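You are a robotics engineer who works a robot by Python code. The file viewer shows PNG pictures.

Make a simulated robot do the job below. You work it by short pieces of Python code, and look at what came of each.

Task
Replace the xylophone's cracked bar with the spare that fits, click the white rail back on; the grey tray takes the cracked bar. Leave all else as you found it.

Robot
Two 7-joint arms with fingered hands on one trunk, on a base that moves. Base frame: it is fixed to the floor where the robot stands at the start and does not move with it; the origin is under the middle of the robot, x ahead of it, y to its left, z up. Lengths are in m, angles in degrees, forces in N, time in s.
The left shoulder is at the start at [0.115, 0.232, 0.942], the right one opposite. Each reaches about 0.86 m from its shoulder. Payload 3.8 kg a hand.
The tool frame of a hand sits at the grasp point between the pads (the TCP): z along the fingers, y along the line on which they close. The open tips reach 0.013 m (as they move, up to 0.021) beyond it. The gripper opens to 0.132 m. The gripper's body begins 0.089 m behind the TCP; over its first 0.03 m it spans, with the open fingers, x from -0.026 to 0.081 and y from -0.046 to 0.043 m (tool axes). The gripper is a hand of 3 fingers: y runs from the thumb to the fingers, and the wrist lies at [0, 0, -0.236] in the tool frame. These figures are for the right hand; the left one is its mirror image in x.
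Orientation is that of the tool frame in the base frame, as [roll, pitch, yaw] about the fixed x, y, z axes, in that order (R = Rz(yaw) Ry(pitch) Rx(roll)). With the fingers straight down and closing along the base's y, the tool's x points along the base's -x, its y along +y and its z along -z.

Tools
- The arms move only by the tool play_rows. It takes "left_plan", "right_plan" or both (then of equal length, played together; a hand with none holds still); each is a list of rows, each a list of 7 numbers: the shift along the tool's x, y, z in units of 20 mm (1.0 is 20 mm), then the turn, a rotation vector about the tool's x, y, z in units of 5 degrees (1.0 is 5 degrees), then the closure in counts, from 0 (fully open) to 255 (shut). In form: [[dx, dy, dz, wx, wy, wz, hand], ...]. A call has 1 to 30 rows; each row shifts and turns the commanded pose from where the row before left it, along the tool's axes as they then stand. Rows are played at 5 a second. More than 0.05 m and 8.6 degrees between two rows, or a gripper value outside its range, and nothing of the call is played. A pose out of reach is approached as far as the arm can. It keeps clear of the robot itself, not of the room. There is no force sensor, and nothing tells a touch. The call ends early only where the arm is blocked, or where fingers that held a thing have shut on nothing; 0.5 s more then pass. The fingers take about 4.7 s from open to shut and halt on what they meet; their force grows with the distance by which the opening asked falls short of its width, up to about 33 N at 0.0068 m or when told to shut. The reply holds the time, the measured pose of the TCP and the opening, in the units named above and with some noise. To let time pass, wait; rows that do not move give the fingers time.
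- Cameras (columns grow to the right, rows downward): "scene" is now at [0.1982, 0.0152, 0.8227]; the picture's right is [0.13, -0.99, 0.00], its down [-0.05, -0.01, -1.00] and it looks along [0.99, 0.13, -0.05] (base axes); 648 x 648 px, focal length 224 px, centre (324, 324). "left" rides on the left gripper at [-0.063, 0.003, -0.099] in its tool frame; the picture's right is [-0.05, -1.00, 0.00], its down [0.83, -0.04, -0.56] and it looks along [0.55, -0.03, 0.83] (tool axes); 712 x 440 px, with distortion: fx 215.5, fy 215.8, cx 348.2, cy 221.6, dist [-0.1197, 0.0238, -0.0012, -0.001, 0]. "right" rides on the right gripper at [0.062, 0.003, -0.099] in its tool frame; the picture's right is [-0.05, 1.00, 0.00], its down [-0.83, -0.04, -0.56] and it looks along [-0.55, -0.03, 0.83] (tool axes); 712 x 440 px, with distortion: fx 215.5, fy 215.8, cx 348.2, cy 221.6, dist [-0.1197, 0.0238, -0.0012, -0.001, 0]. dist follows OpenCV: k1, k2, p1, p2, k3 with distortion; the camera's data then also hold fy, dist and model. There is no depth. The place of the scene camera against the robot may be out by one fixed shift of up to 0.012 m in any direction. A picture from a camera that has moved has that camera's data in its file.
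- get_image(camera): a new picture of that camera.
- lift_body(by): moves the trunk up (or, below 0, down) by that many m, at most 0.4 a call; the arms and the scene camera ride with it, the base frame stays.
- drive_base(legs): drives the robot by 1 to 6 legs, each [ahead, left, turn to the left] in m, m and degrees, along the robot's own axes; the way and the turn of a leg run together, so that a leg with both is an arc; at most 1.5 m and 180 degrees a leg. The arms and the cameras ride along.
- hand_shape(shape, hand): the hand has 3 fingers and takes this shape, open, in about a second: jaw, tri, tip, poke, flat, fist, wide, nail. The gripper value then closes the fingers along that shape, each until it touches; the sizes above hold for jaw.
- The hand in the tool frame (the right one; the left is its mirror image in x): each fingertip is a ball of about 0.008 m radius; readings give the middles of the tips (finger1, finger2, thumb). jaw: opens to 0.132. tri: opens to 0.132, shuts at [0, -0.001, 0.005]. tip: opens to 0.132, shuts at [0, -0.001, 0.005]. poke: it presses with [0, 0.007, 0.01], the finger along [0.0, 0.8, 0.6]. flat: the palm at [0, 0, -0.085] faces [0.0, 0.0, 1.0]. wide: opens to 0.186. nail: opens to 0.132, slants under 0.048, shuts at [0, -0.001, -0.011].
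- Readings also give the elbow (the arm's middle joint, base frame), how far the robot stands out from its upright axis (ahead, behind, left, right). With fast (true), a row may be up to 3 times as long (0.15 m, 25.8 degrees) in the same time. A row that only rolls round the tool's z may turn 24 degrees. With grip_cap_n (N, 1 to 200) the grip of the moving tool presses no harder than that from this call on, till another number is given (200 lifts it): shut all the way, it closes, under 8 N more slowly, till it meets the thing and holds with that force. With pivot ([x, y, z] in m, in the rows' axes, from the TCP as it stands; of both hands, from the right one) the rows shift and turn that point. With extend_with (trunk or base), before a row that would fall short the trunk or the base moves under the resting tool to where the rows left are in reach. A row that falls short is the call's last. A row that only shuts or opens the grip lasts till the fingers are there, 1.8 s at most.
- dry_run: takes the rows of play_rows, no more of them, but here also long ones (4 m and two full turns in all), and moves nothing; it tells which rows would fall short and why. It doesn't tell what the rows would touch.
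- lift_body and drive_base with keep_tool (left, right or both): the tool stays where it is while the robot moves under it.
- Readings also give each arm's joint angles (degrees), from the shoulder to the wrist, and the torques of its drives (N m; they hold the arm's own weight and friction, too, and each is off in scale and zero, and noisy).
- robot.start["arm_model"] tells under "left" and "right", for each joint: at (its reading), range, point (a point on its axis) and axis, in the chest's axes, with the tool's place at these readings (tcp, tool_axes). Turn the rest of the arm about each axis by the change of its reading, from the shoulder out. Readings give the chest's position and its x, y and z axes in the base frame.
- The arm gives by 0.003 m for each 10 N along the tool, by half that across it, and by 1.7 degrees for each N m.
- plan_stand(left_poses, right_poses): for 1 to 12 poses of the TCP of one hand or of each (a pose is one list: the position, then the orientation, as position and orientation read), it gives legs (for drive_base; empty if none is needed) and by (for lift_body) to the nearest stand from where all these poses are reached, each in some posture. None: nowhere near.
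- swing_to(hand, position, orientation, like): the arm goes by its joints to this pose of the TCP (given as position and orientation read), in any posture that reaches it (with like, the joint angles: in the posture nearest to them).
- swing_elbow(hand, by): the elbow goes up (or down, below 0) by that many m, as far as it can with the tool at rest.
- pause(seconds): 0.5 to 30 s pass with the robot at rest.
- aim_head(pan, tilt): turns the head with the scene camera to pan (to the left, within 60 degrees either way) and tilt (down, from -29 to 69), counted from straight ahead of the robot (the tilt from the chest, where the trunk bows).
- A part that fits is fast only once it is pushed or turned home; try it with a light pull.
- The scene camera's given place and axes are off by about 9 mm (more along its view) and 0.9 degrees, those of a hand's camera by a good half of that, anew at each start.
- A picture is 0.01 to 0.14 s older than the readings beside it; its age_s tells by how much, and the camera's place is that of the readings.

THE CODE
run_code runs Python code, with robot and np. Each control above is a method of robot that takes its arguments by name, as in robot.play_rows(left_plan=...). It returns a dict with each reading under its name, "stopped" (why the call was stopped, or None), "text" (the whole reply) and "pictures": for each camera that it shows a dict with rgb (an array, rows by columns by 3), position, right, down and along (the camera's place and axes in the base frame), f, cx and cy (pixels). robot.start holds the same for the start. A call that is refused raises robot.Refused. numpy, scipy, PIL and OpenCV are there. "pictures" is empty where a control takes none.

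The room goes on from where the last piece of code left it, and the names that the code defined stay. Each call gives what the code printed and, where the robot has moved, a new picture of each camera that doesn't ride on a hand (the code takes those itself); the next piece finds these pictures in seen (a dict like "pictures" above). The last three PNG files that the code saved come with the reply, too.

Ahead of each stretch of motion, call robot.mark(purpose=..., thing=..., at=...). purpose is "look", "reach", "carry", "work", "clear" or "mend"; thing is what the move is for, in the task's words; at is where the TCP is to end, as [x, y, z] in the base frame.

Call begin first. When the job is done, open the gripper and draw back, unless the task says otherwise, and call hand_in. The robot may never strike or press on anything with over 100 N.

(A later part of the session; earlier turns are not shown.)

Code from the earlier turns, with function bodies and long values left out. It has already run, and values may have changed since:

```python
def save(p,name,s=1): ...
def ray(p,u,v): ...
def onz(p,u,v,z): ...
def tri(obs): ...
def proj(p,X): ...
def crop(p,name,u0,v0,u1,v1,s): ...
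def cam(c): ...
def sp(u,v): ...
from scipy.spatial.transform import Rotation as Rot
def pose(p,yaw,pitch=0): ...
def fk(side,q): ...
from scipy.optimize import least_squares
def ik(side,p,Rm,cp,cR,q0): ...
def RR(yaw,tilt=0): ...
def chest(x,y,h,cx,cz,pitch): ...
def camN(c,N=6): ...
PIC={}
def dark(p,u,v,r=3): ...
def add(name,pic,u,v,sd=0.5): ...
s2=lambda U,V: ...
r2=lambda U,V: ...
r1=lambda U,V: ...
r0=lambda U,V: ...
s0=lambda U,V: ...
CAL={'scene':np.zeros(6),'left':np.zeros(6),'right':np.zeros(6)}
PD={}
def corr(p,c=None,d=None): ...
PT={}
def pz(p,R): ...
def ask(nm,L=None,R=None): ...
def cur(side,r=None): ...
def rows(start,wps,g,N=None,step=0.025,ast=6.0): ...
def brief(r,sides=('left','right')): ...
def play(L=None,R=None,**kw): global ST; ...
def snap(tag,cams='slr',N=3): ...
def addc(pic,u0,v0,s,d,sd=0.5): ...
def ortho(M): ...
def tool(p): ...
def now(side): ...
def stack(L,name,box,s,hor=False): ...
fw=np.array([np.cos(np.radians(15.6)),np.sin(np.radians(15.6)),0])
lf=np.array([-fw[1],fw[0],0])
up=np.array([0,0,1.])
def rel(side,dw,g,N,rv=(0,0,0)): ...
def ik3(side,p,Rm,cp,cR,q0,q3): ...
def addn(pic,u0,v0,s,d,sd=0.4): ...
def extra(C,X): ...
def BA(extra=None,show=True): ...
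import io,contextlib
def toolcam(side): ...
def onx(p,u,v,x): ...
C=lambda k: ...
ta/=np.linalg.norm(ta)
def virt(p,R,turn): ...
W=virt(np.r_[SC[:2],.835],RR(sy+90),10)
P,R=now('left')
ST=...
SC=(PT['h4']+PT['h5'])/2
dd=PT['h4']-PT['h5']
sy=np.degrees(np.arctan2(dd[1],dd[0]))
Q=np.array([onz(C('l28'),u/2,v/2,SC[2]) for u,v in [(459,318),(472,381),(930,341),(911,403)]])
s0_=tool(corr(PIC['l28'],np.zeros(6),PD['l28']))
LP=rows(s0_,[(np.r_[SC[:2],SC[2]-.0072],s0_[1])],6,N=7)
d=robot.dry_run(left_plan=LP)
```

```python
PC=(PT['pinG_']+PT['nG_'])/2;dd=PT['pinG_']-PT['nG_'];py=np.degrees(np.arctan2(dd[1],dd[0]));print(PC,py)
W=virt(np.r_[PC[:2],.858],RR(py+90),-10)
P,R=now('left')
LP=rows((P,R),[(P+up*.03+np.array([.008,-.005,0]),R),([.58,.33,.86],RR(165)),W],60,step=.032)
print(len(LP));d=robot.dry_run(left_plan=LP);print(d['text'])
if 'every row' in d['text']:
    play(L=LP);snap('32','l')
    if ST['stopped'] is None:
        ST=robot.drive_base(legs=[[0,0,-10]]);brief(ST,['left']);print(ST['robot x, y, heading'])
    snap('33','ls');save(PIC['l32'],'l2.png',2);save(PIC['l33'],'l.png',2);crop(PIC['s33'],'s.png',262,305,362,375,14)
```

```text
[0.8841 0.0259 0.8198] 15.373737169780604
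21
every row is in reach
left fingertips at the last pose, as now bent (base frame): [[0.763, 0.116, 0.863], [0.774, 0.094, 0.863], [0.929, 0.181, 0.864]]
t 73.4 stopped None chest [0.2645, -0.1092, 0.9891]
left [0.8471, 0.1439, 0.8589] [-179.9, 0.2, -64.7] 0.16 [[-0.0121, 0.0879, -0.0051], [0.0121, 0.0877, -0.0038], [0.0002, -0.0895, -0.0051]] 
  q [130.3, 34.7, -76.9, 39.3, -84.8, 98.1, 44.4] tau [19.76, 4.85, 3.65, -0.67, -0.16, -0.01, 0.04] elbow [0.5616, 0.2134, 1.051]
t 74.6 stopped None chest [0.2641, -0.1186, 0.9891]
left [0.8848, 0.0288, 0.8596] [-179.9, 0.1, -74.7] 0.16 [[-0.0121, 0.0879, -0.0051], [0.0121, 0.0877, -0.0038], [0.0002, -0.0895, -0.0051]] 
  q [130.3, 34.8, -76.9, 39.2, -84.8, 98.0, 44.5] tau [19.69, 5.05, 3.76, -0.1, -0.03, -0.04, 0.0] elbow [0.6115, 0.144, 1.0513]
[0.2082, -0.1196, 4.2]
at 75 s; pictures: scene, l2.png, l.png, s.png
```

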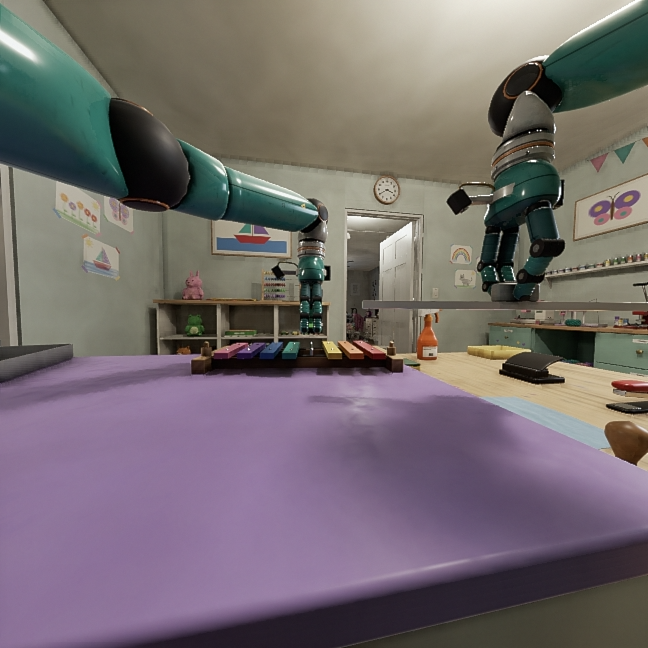

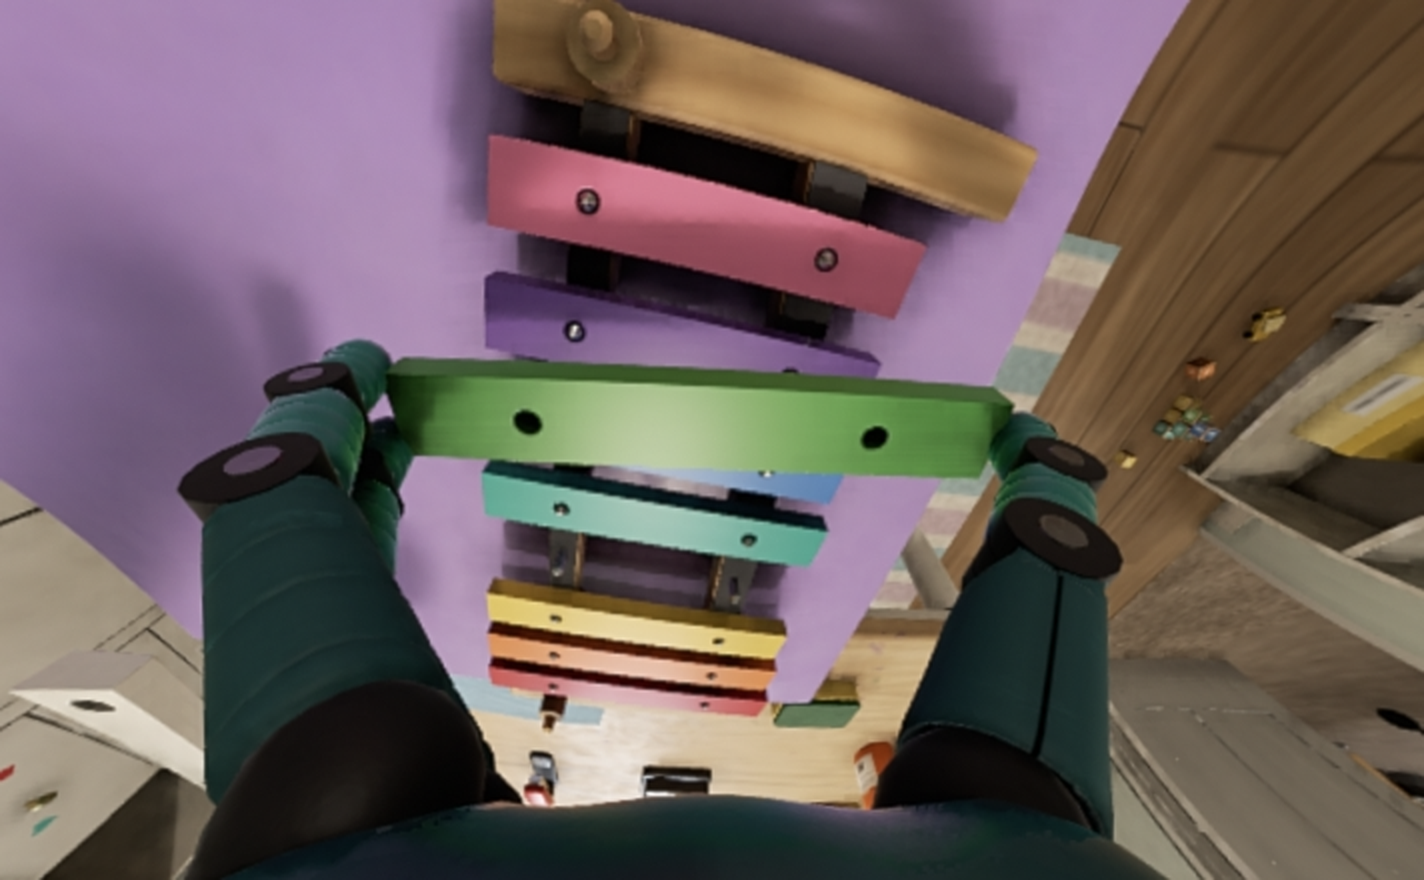

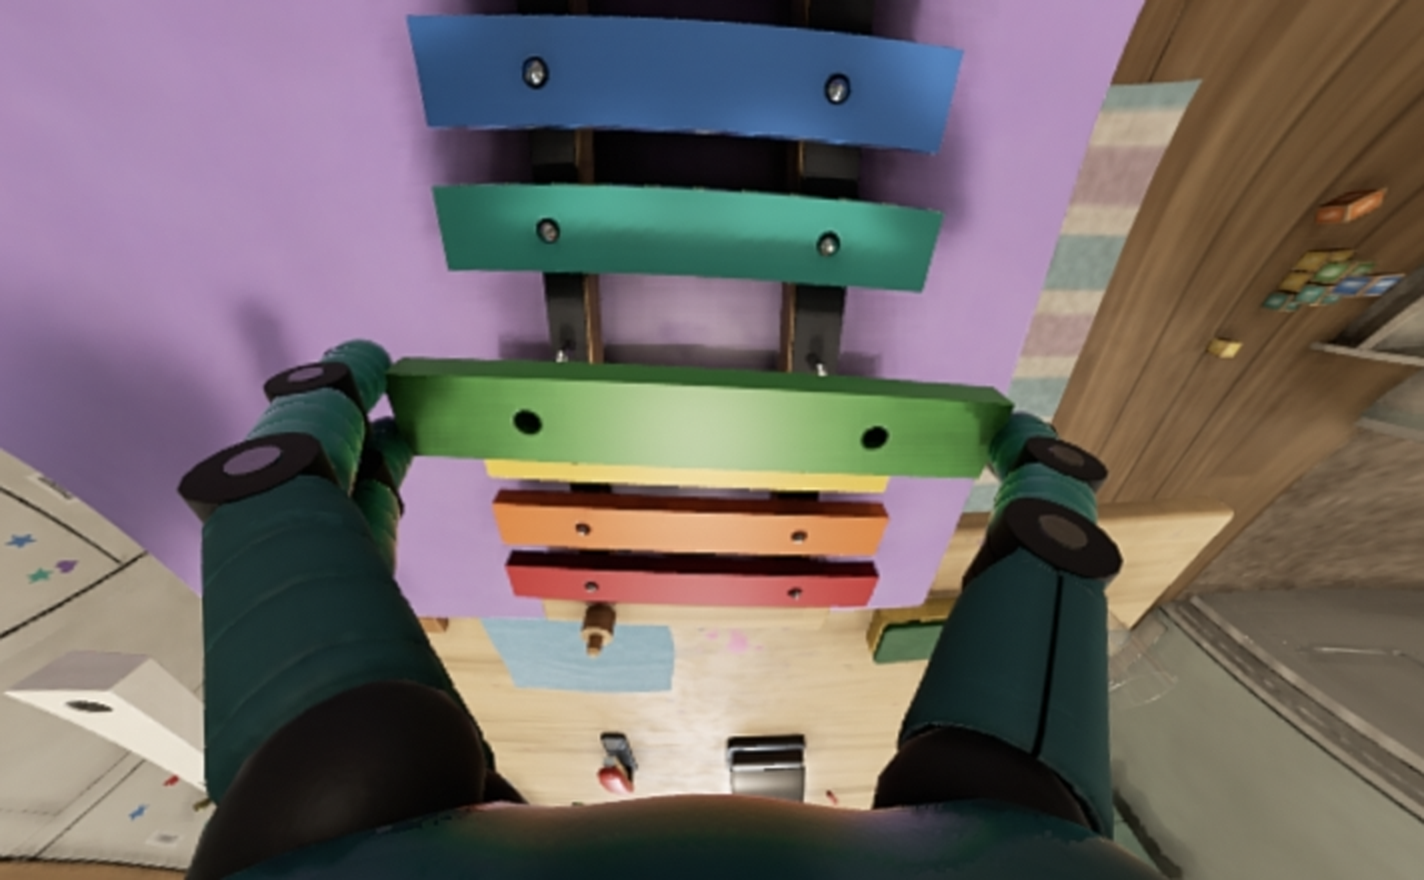

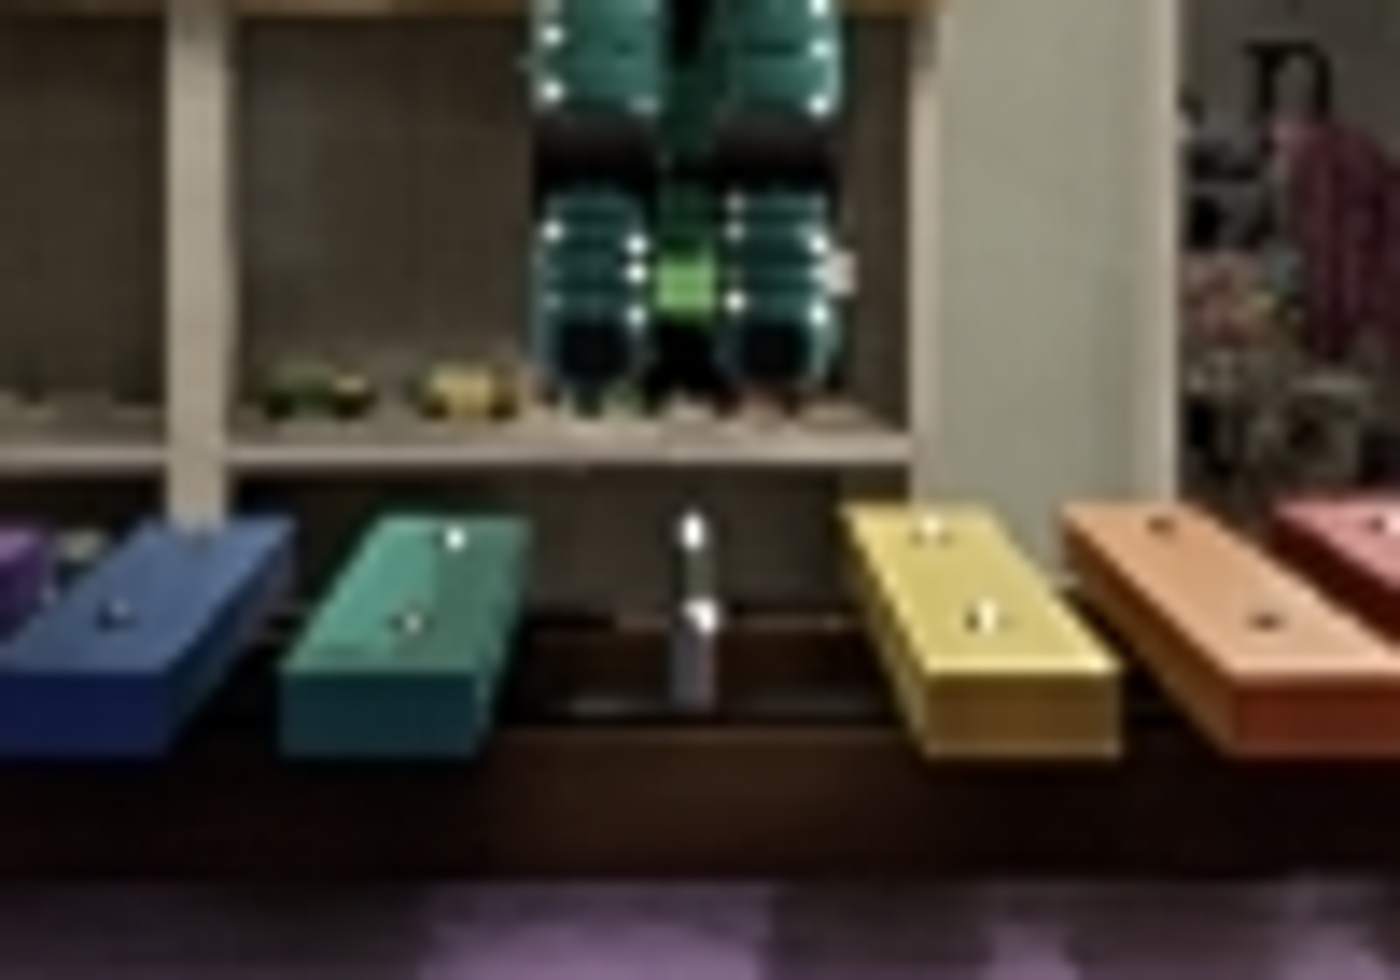

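```python
TL=toolcam('left')
def barpose(k,corn):
    p=PIC[k];h1=dark(p,527/2,422/2,9);h2=dark(p,874/2,437/2,9)
    M=np.array([[0,.0453,0],[0,-.0453,0],[-.0125,.0817,0],[-.0125,-.0817,0],[.0125,.0817,0],[.0125,-.0817,0],[-.0125,.0817,.012],[-.0125,-.0817,.012]])
    uv=np.array([h1,h2]+[(u/2,v/2) for u,v in corn]);w=np.array([3,3,1,1,1,1,1,1])[:,None]
    f=lambda x:((proj(TL,x[:3]+Rot.from_rotvec(x[3:]).apply(M))-uv)*w).ravel()
    s=least_squares(f,[0,0,-.008,0,0,0]);print('bar',s.x[:3],np.degrees(s.x[3:]),np.round(s.fun,1));return s.x
BP=barpose('l33',[(387,375),(1014,406),(413,455),(982,476),(403,358),(995,389)])
def handpose(k,d):
    p=PIC[k];X=np.array([PT[n] for n in d]);uv=np.array(list(d.values()))/2
    f=lambda x:np.r_[((proj(corr(p,d=x),X)-uv)/.5).ravel(),x[:3]/.002,x[3:]/.0012]
    s=least_squares(f,np.zeros(6),x_scale=.001,loss='soft_l1');print('res',np.round(s.fun[:-6]*.5,1),s.x)
    return tool(corr(p,np.zeros(6),s.x))
for nm,(u,v) in {'nB_':(547,58),'nT_':(559,215),'nY_':(579,443)}.items(): PT[nm]=onz(C('l20'),u/2,v/2,.8195)
HPs=handpose('l33',{'nB_':(536,72),'pinB_':(837,89),'nT_':(548,230),'pinT_':(828,243),'nO_':(583,528),'pinO_':(799,536),'nR_':(591,586),'pinR_':(795,593),'dTR_':(594,652)})
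print(HPs)
print('pins expected',proj(corr(PIC['l33']),np.array([PT['nG_'],PT['pinG_']]))*2)
crop(PIC['l33'],'l.png',250,100,460,240,7)
```

```text
bar [ 0.0011 -0.0009 -0.0068] [ 0.5795 -0.8445 -0.5091] [ 0.6  0.5 -0.4  0.5 -2.4 -0.2  1.8 -0.7 -0.4  0.1 -1.   1.7  2.5 -1.2
 -1.  -2.7]
res [-0.7  0.1  0.2 -0.3  0.7  0.  -0.2  1.5 -0.1 -0.1  0.2 -0.1 -0.   0.
  0.  -0.5 -0.   0. ] [ 0.0002  0.0001  0.0006  0.0003  0.0001 -0.0002]
(array([0.8857, 0.0287, 0.859 ]), array([[ 0.2642, -0.9645,  0.0022],
       [-0.9645, -0.2642,  0.0003],
       [ 0.0003, -0.0021, -1.    ]]))
pins expected [[562.4765 358.6341]
 [818.628  370.1083]]
at 75 s; pictures: l.png
```

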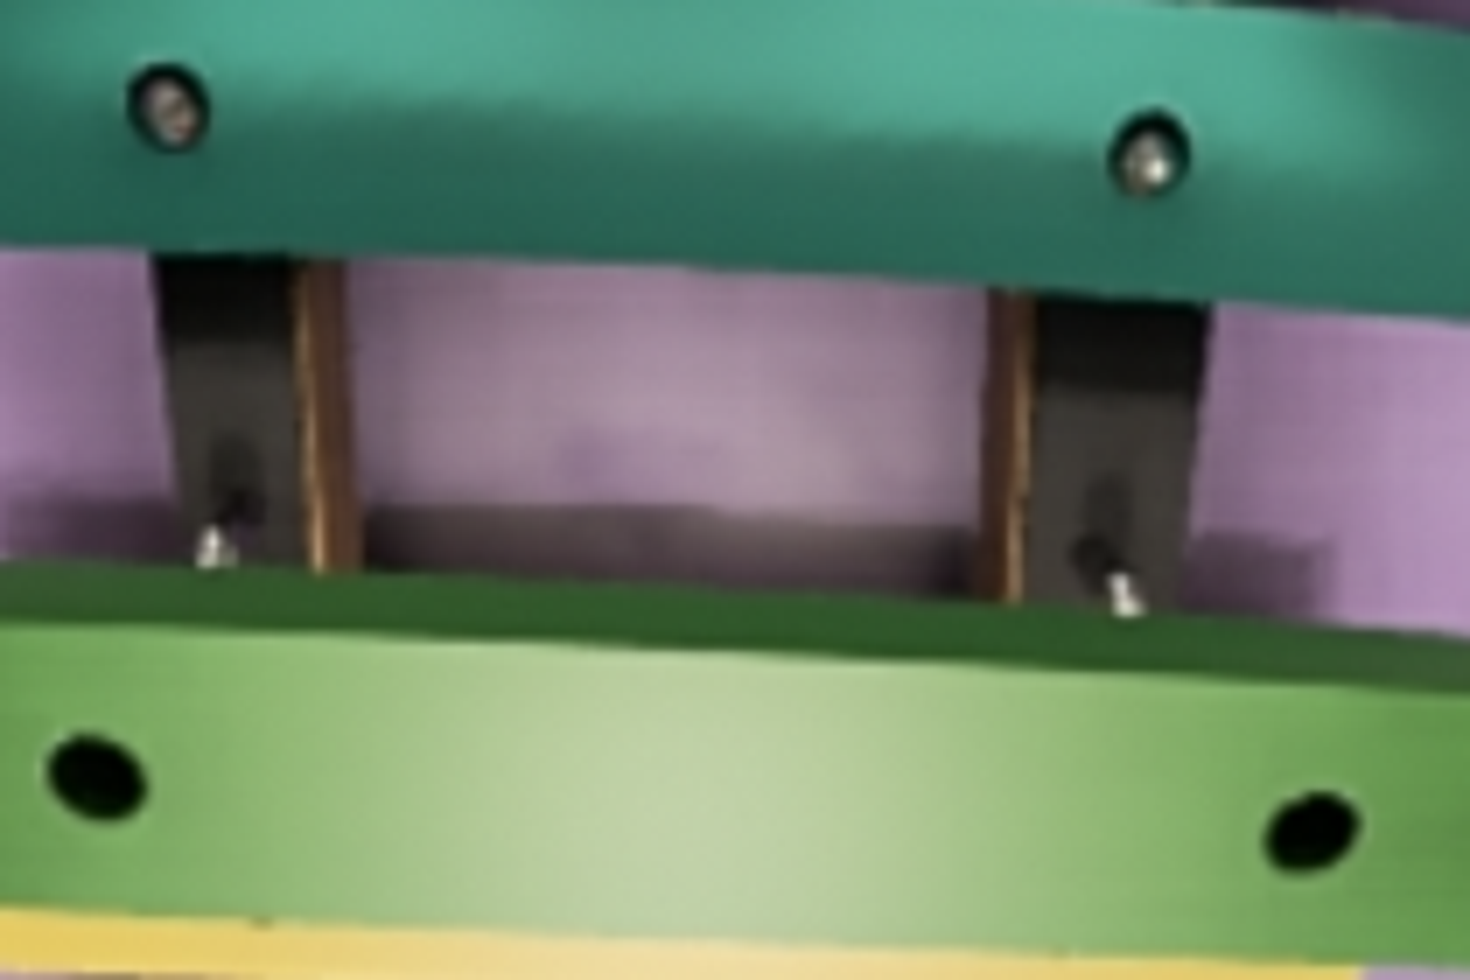

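```python
Rt=RR(105.5)@Rot.from_rotvec([0,0,-BP[5]]).as_matrix()
PCt=PC+fw*.0003+lf*.0001
Pt=PCt-Rt@BP[:3];print(Pt)
play(L=rows(HPs,[(Pt+up*.0185,Rt)],60,N=6))
snap('34','ls');save(PIC['l34'],'l.png',2);crop(PIC['s34'],'s.png',262,305,362,375,14)
names=['nB_','pinB_','nT_','pinT_','nY_','pinY_','nO_','pinO_','nR_','pinR_','dTR_']
print(dict(zip(names,np.round(proj(corr(PIC['l34']),np.array([PT[n] for n in names]))*2).tolist())))
```

```text
[0.8832 0.0269 0.813 ]
t 76.3 stopped None chest [0.2641, -0.1188, 0.9891]
left [0.8831, 0.0275, 0.8323] [-179.7, 0.0, -75.1] 0.16 [[-0.0121, 0.0879, -0.0051], [0.0121, 0.0877, -0.0038], [0.0002, -0.0895, -0.0051]] 
  q [127.6, 36.1, -77.0, 43.7, -85.2, 95.5, 46.4] tau [20.32, 4.37, 4.14, -0.65, -0.06, 0.13, -0.07] elbow [0.6134, 0.1579, 1.0345]
{'nB_': [501.0, 43.0], 'pinB_': [885.0, 62.0], 'nT_': [526.0, 242.0], 'pinT_': [867.0, 259.0], 'nY_': [564.0, 501.0], 'pinY_': [831.0, 507.0], 'nO_': [577.0, 577.0], 'pinO_': [821.0, 583.0], 'nR_': [588.0, 635.0], 'pinR_': [814.0, 639.0], 'dTR_': [593.0, 703.0]}
at 76 s; pictures: scene, l.png, s.png
```

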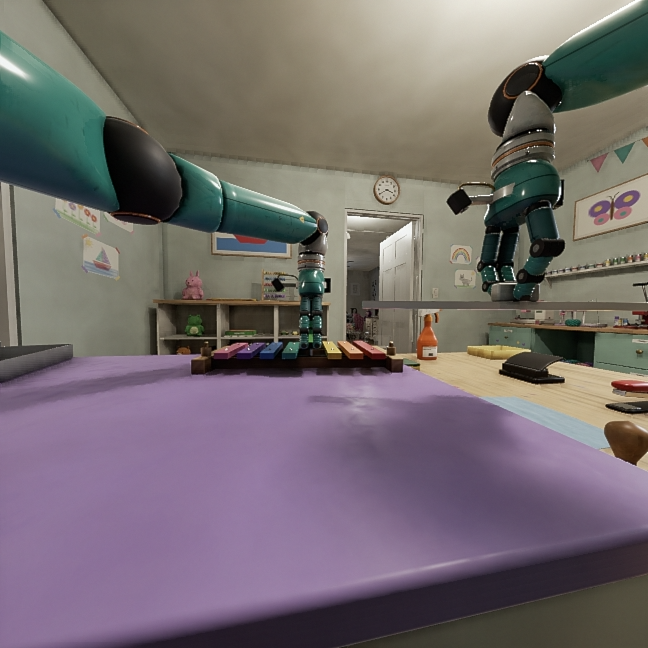

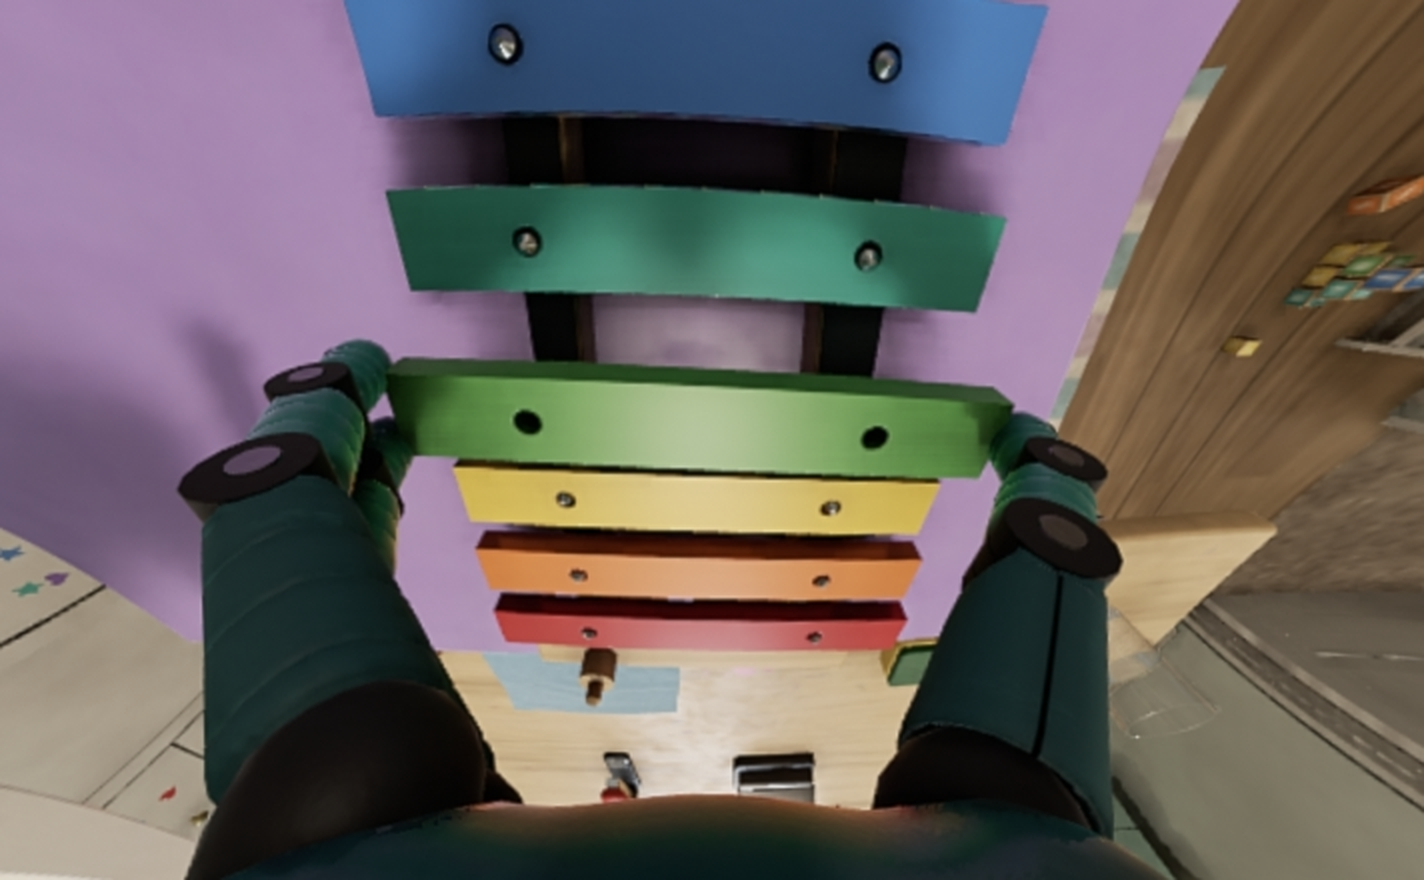

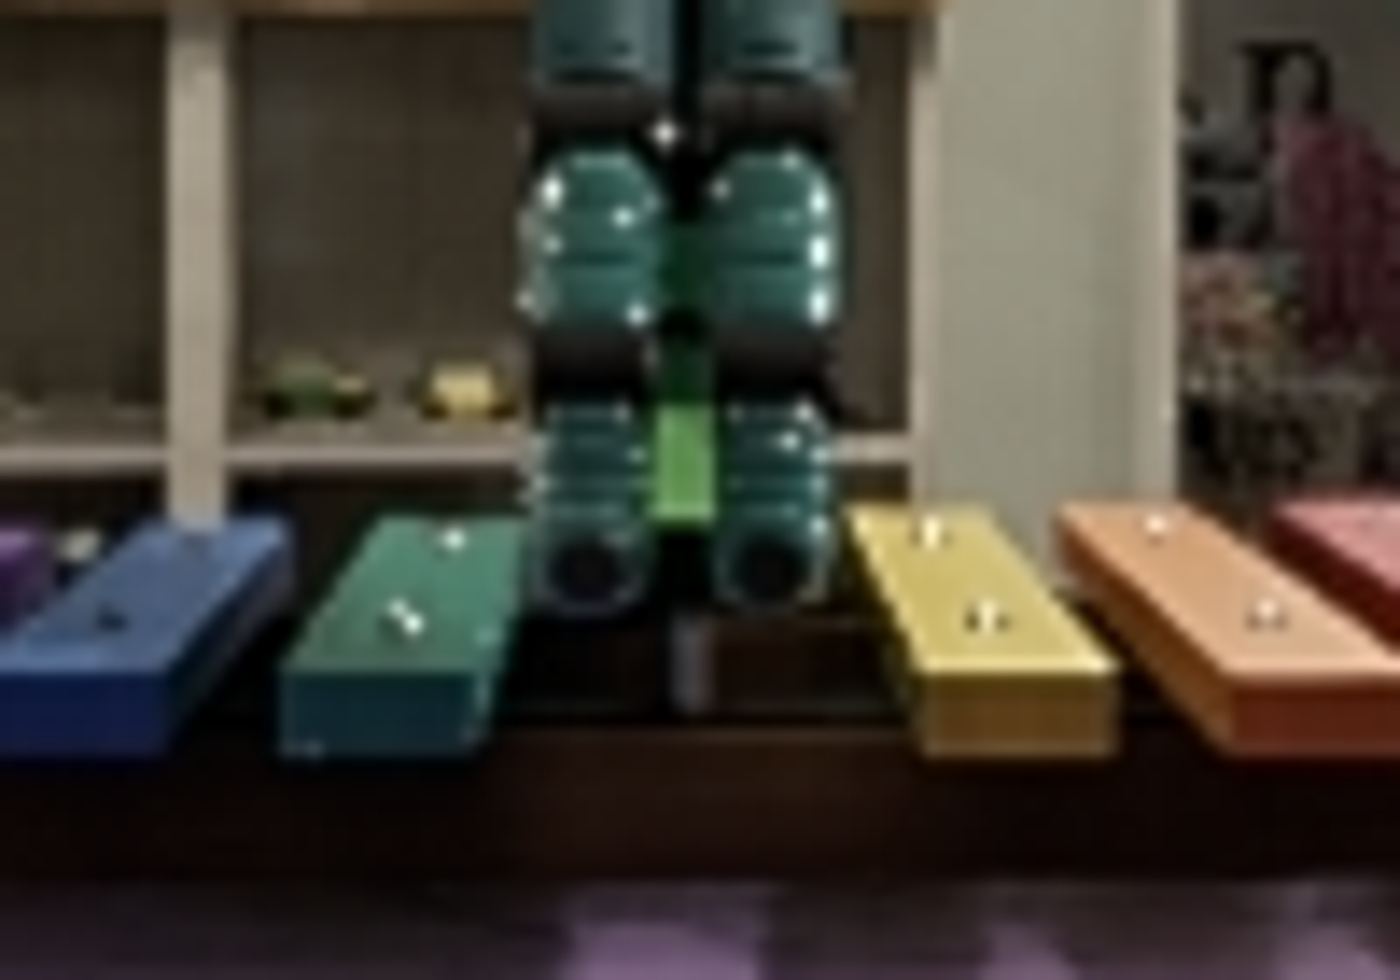

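```python
HPs=handpose('l34',{'nB_':(505,44),'pinB_':(885,62),'nT_':(527,241),'pinT_':(868,256),'nY_':(565,499),'pinY_':(831,508),'nO_':(578,575),'pinO_':(822,580),'nR_':(589,632),'pinR_':(814,637),'dTR_':(593,701)})
P,R=HPs;Rb=Rot.from_rotvec(BP[3:])
err=[PT[n]+PCt-PC-(P+R@(BP[:3]+Rb.apply([0,s*.0453,.006]))) for n,s in (('nG_',1),('pinG_',-1))];print([(round(e@fw,4),round(e@lf,4),round(e[2],4)) for e in err])
e=np.mean(err,0);e[2]=0
if np.linalg.norm(e)<.002:
    play(L=rows((P,R),[(P+e-up*.001,R)],60,N=1)+rows((P,R),[(P-up*.010,R)],60,N=5))
    snap('35','ls');stack(['l34','l35'],'l.png',(90,110,610,310),2.8);crop(PIC['s35'],'s.png',262,305,362,375,14)
```

```text
res [-0.3 -0.3  0.   0.1  0.7 -0.1 -0.4  0.9  0.1  0.1 -0.  -1.3  0.1 -0.2
 -0.2  0.3 -0.1  0.4  0.3 -0.1  0.2  0.2] [-0.0002  0.0006 -0.0007 -0.0001 -0.0002 -0.0001]
[(np.float64(0.0002), np.float64(-0.0001), np.float64(-0.0119)), (np.float64(-0.0), np.float64(-0.0), np.float64(-0.0141))]
t 77.6 stopped None chest [0.2641, -0.1189, 0.9891]
left [0.8825, 0.0265, 0.8209] [-179.8, 0.1, -75.2] 0.16 [[-0.0121, 0.0879, -0.0051], [0.0121, 0.0877, -0.0038], [0.0004, -0.0911, -0.0045]] 
  q [126.6, 35.9, -77.2, 44.1, -85.5, 94.4, 46.7] tau [19.85, 5.46, 4.01, -0.15, -0.07, -0.01, -0.01] elbow [0.6136, 0.1577, 1.0272]
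at 78 s; pictures: scene, l.png, s.png
```

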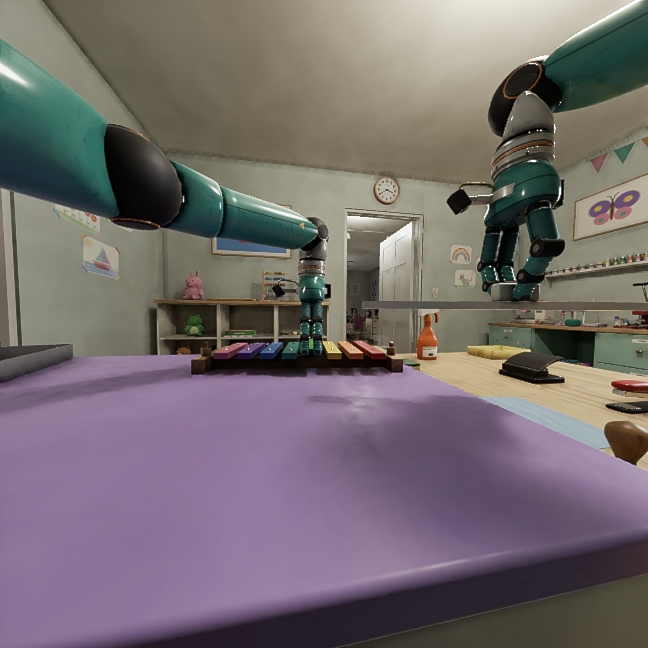

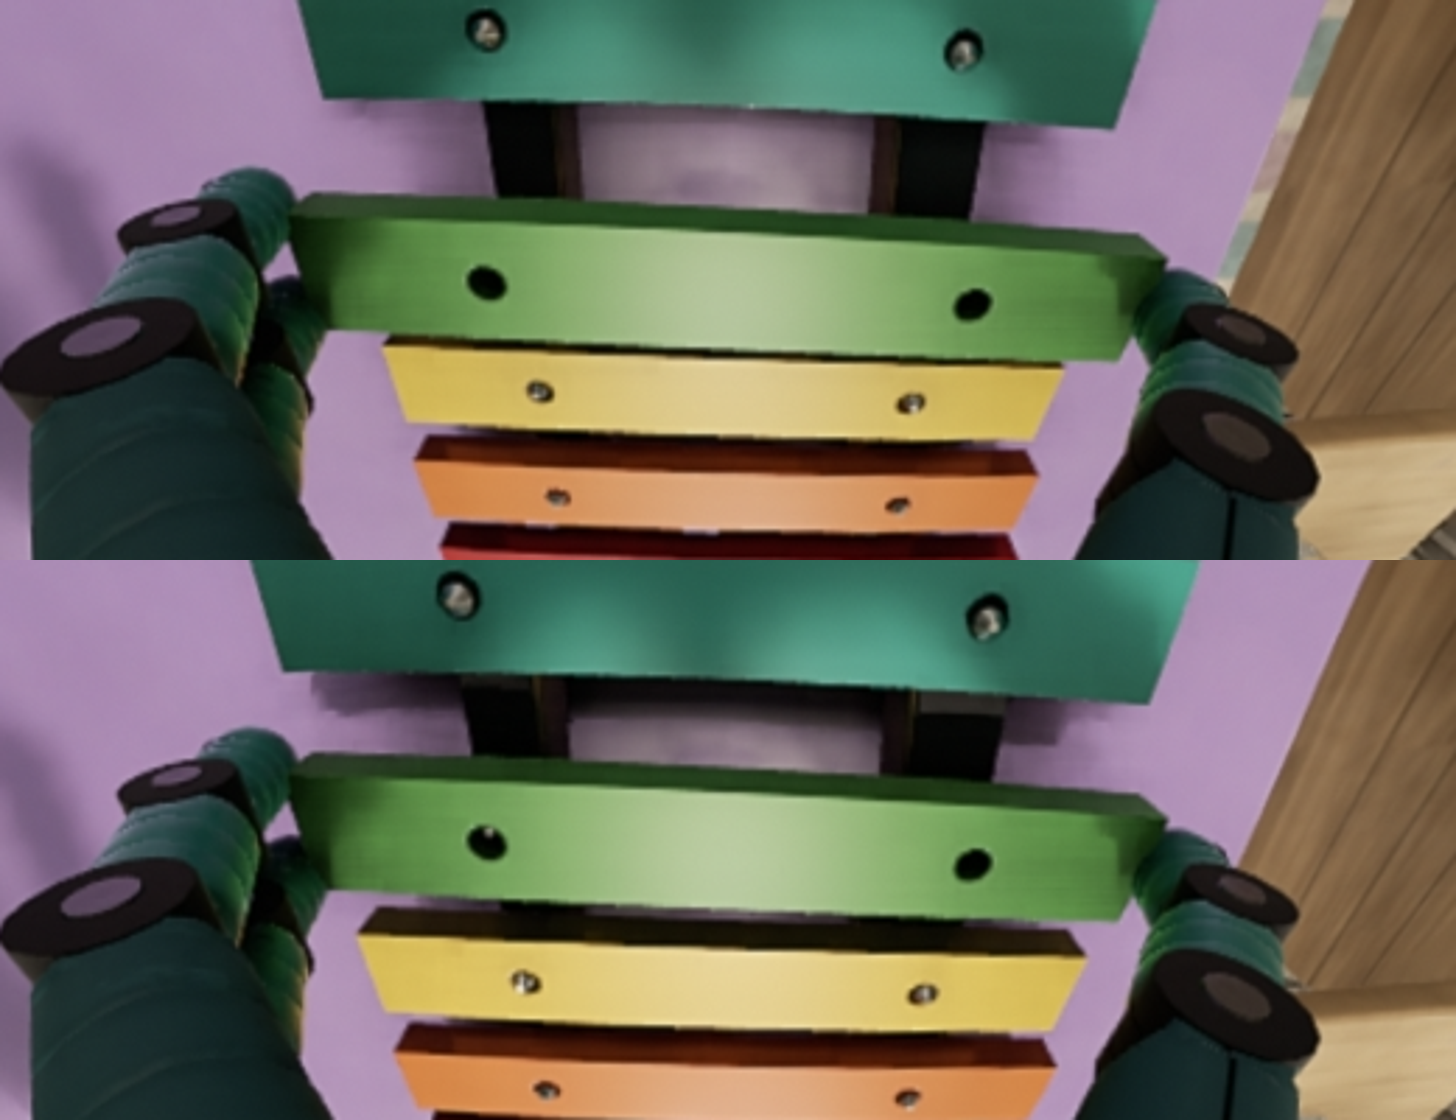

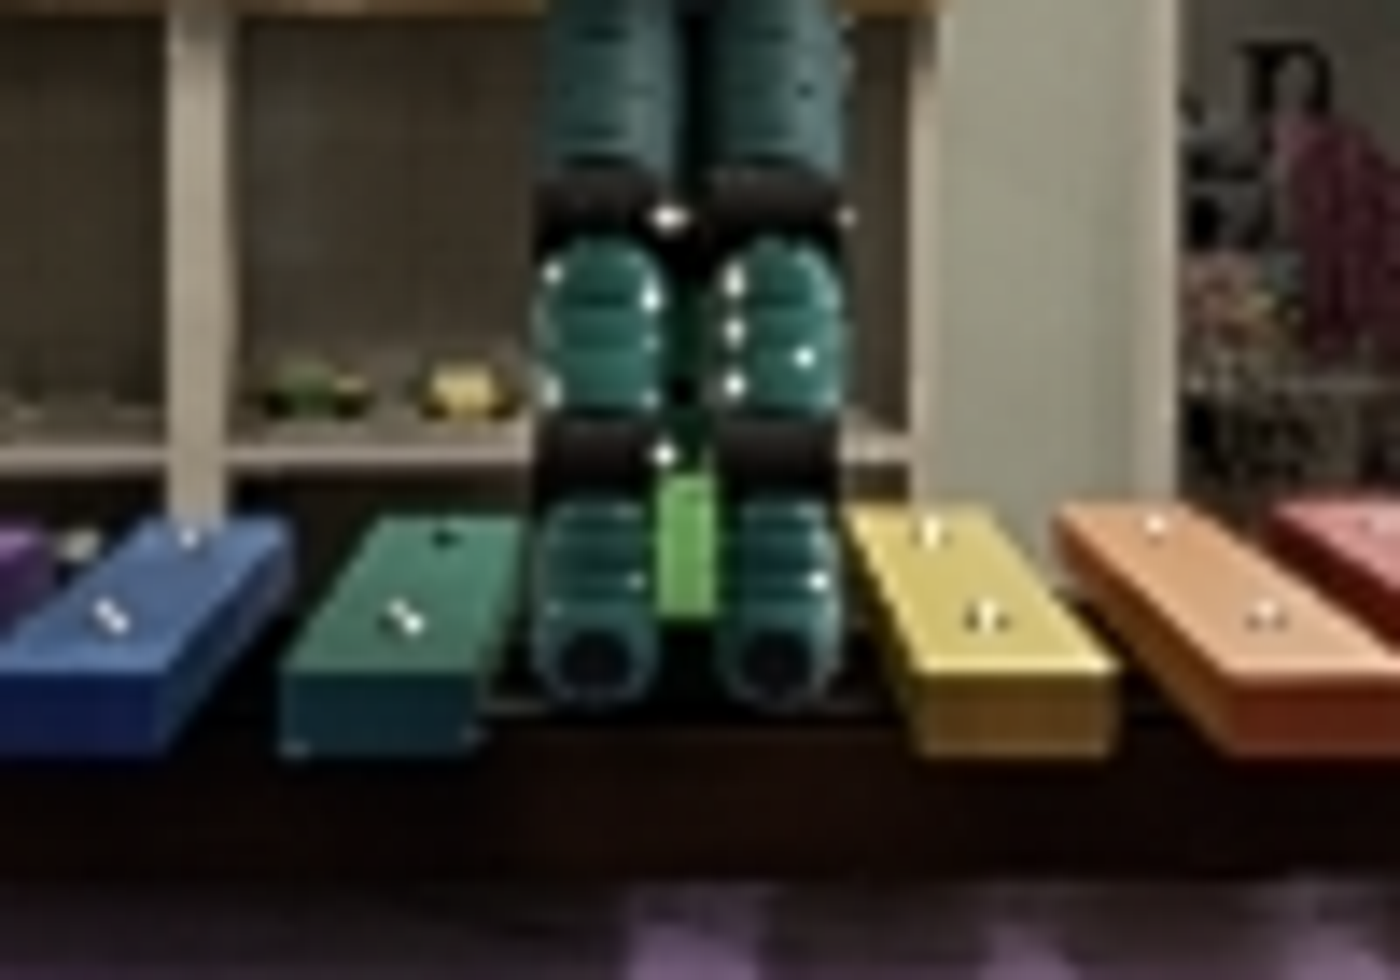

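```python
play(L=rel('left',-up*.008,60,4))
robot.mark(purpose='clear',thing='spare bar that fits',at=[.86,.08,.90])
play(L=[[0,0,0,0,0,0,8]]*2)
snap('36','ls');save(PIC['l36'],'l.png',2);crop(PIC['s36'],'s.png',262,305,362,375,14)
PIC['r36']=camN('right');stack(['r11','r36'],'r.png',(230,0,510,400),2.5,True)
```

```text
t 78.8 stopped None chest [0.2639, -0.1189, 0.9891]
left [0.8831, 0.0265, 0.8129] [-179.7, -0.1, -75.1] 0.1601 [[-0.0121, 0.0879, -0.0051], [0.0121, 0.0877, -0.0038], [0.0004, -0.091, -0.0063]] 
  q [125.8, 36.0, -77.3, 44.5, -85.8, 93.6, 46.9] tau [18.78, 5.09, 3.8, 0.13, -0.07, -0.13, 0.03] elbow [0.6146, 0.1581, 1.0283]
t 80.1 stopped None chest [0.2641, -0.1189, 0.9891]
left [0.8831, 0.0265, 0.8125] [-179.9, 0.0, -75.3] 0.1803 [[-0.0126, 0.0992, -0.01], [0.0119, 0.0992, -0.0093], [-0.0008, -0.0989, -0.0138]] 
  q [125.8, 35.9, -77.3, 44.5, -85.7, 93.6, 46.8] tau [20.06, 4.83, 4.0, -0.43, -0.05, 0.05, -0.01] elbow [0.6146, 0.1581, 1.0283]
at 80 s; pictures: scene, l.png, s.png, r.png
```

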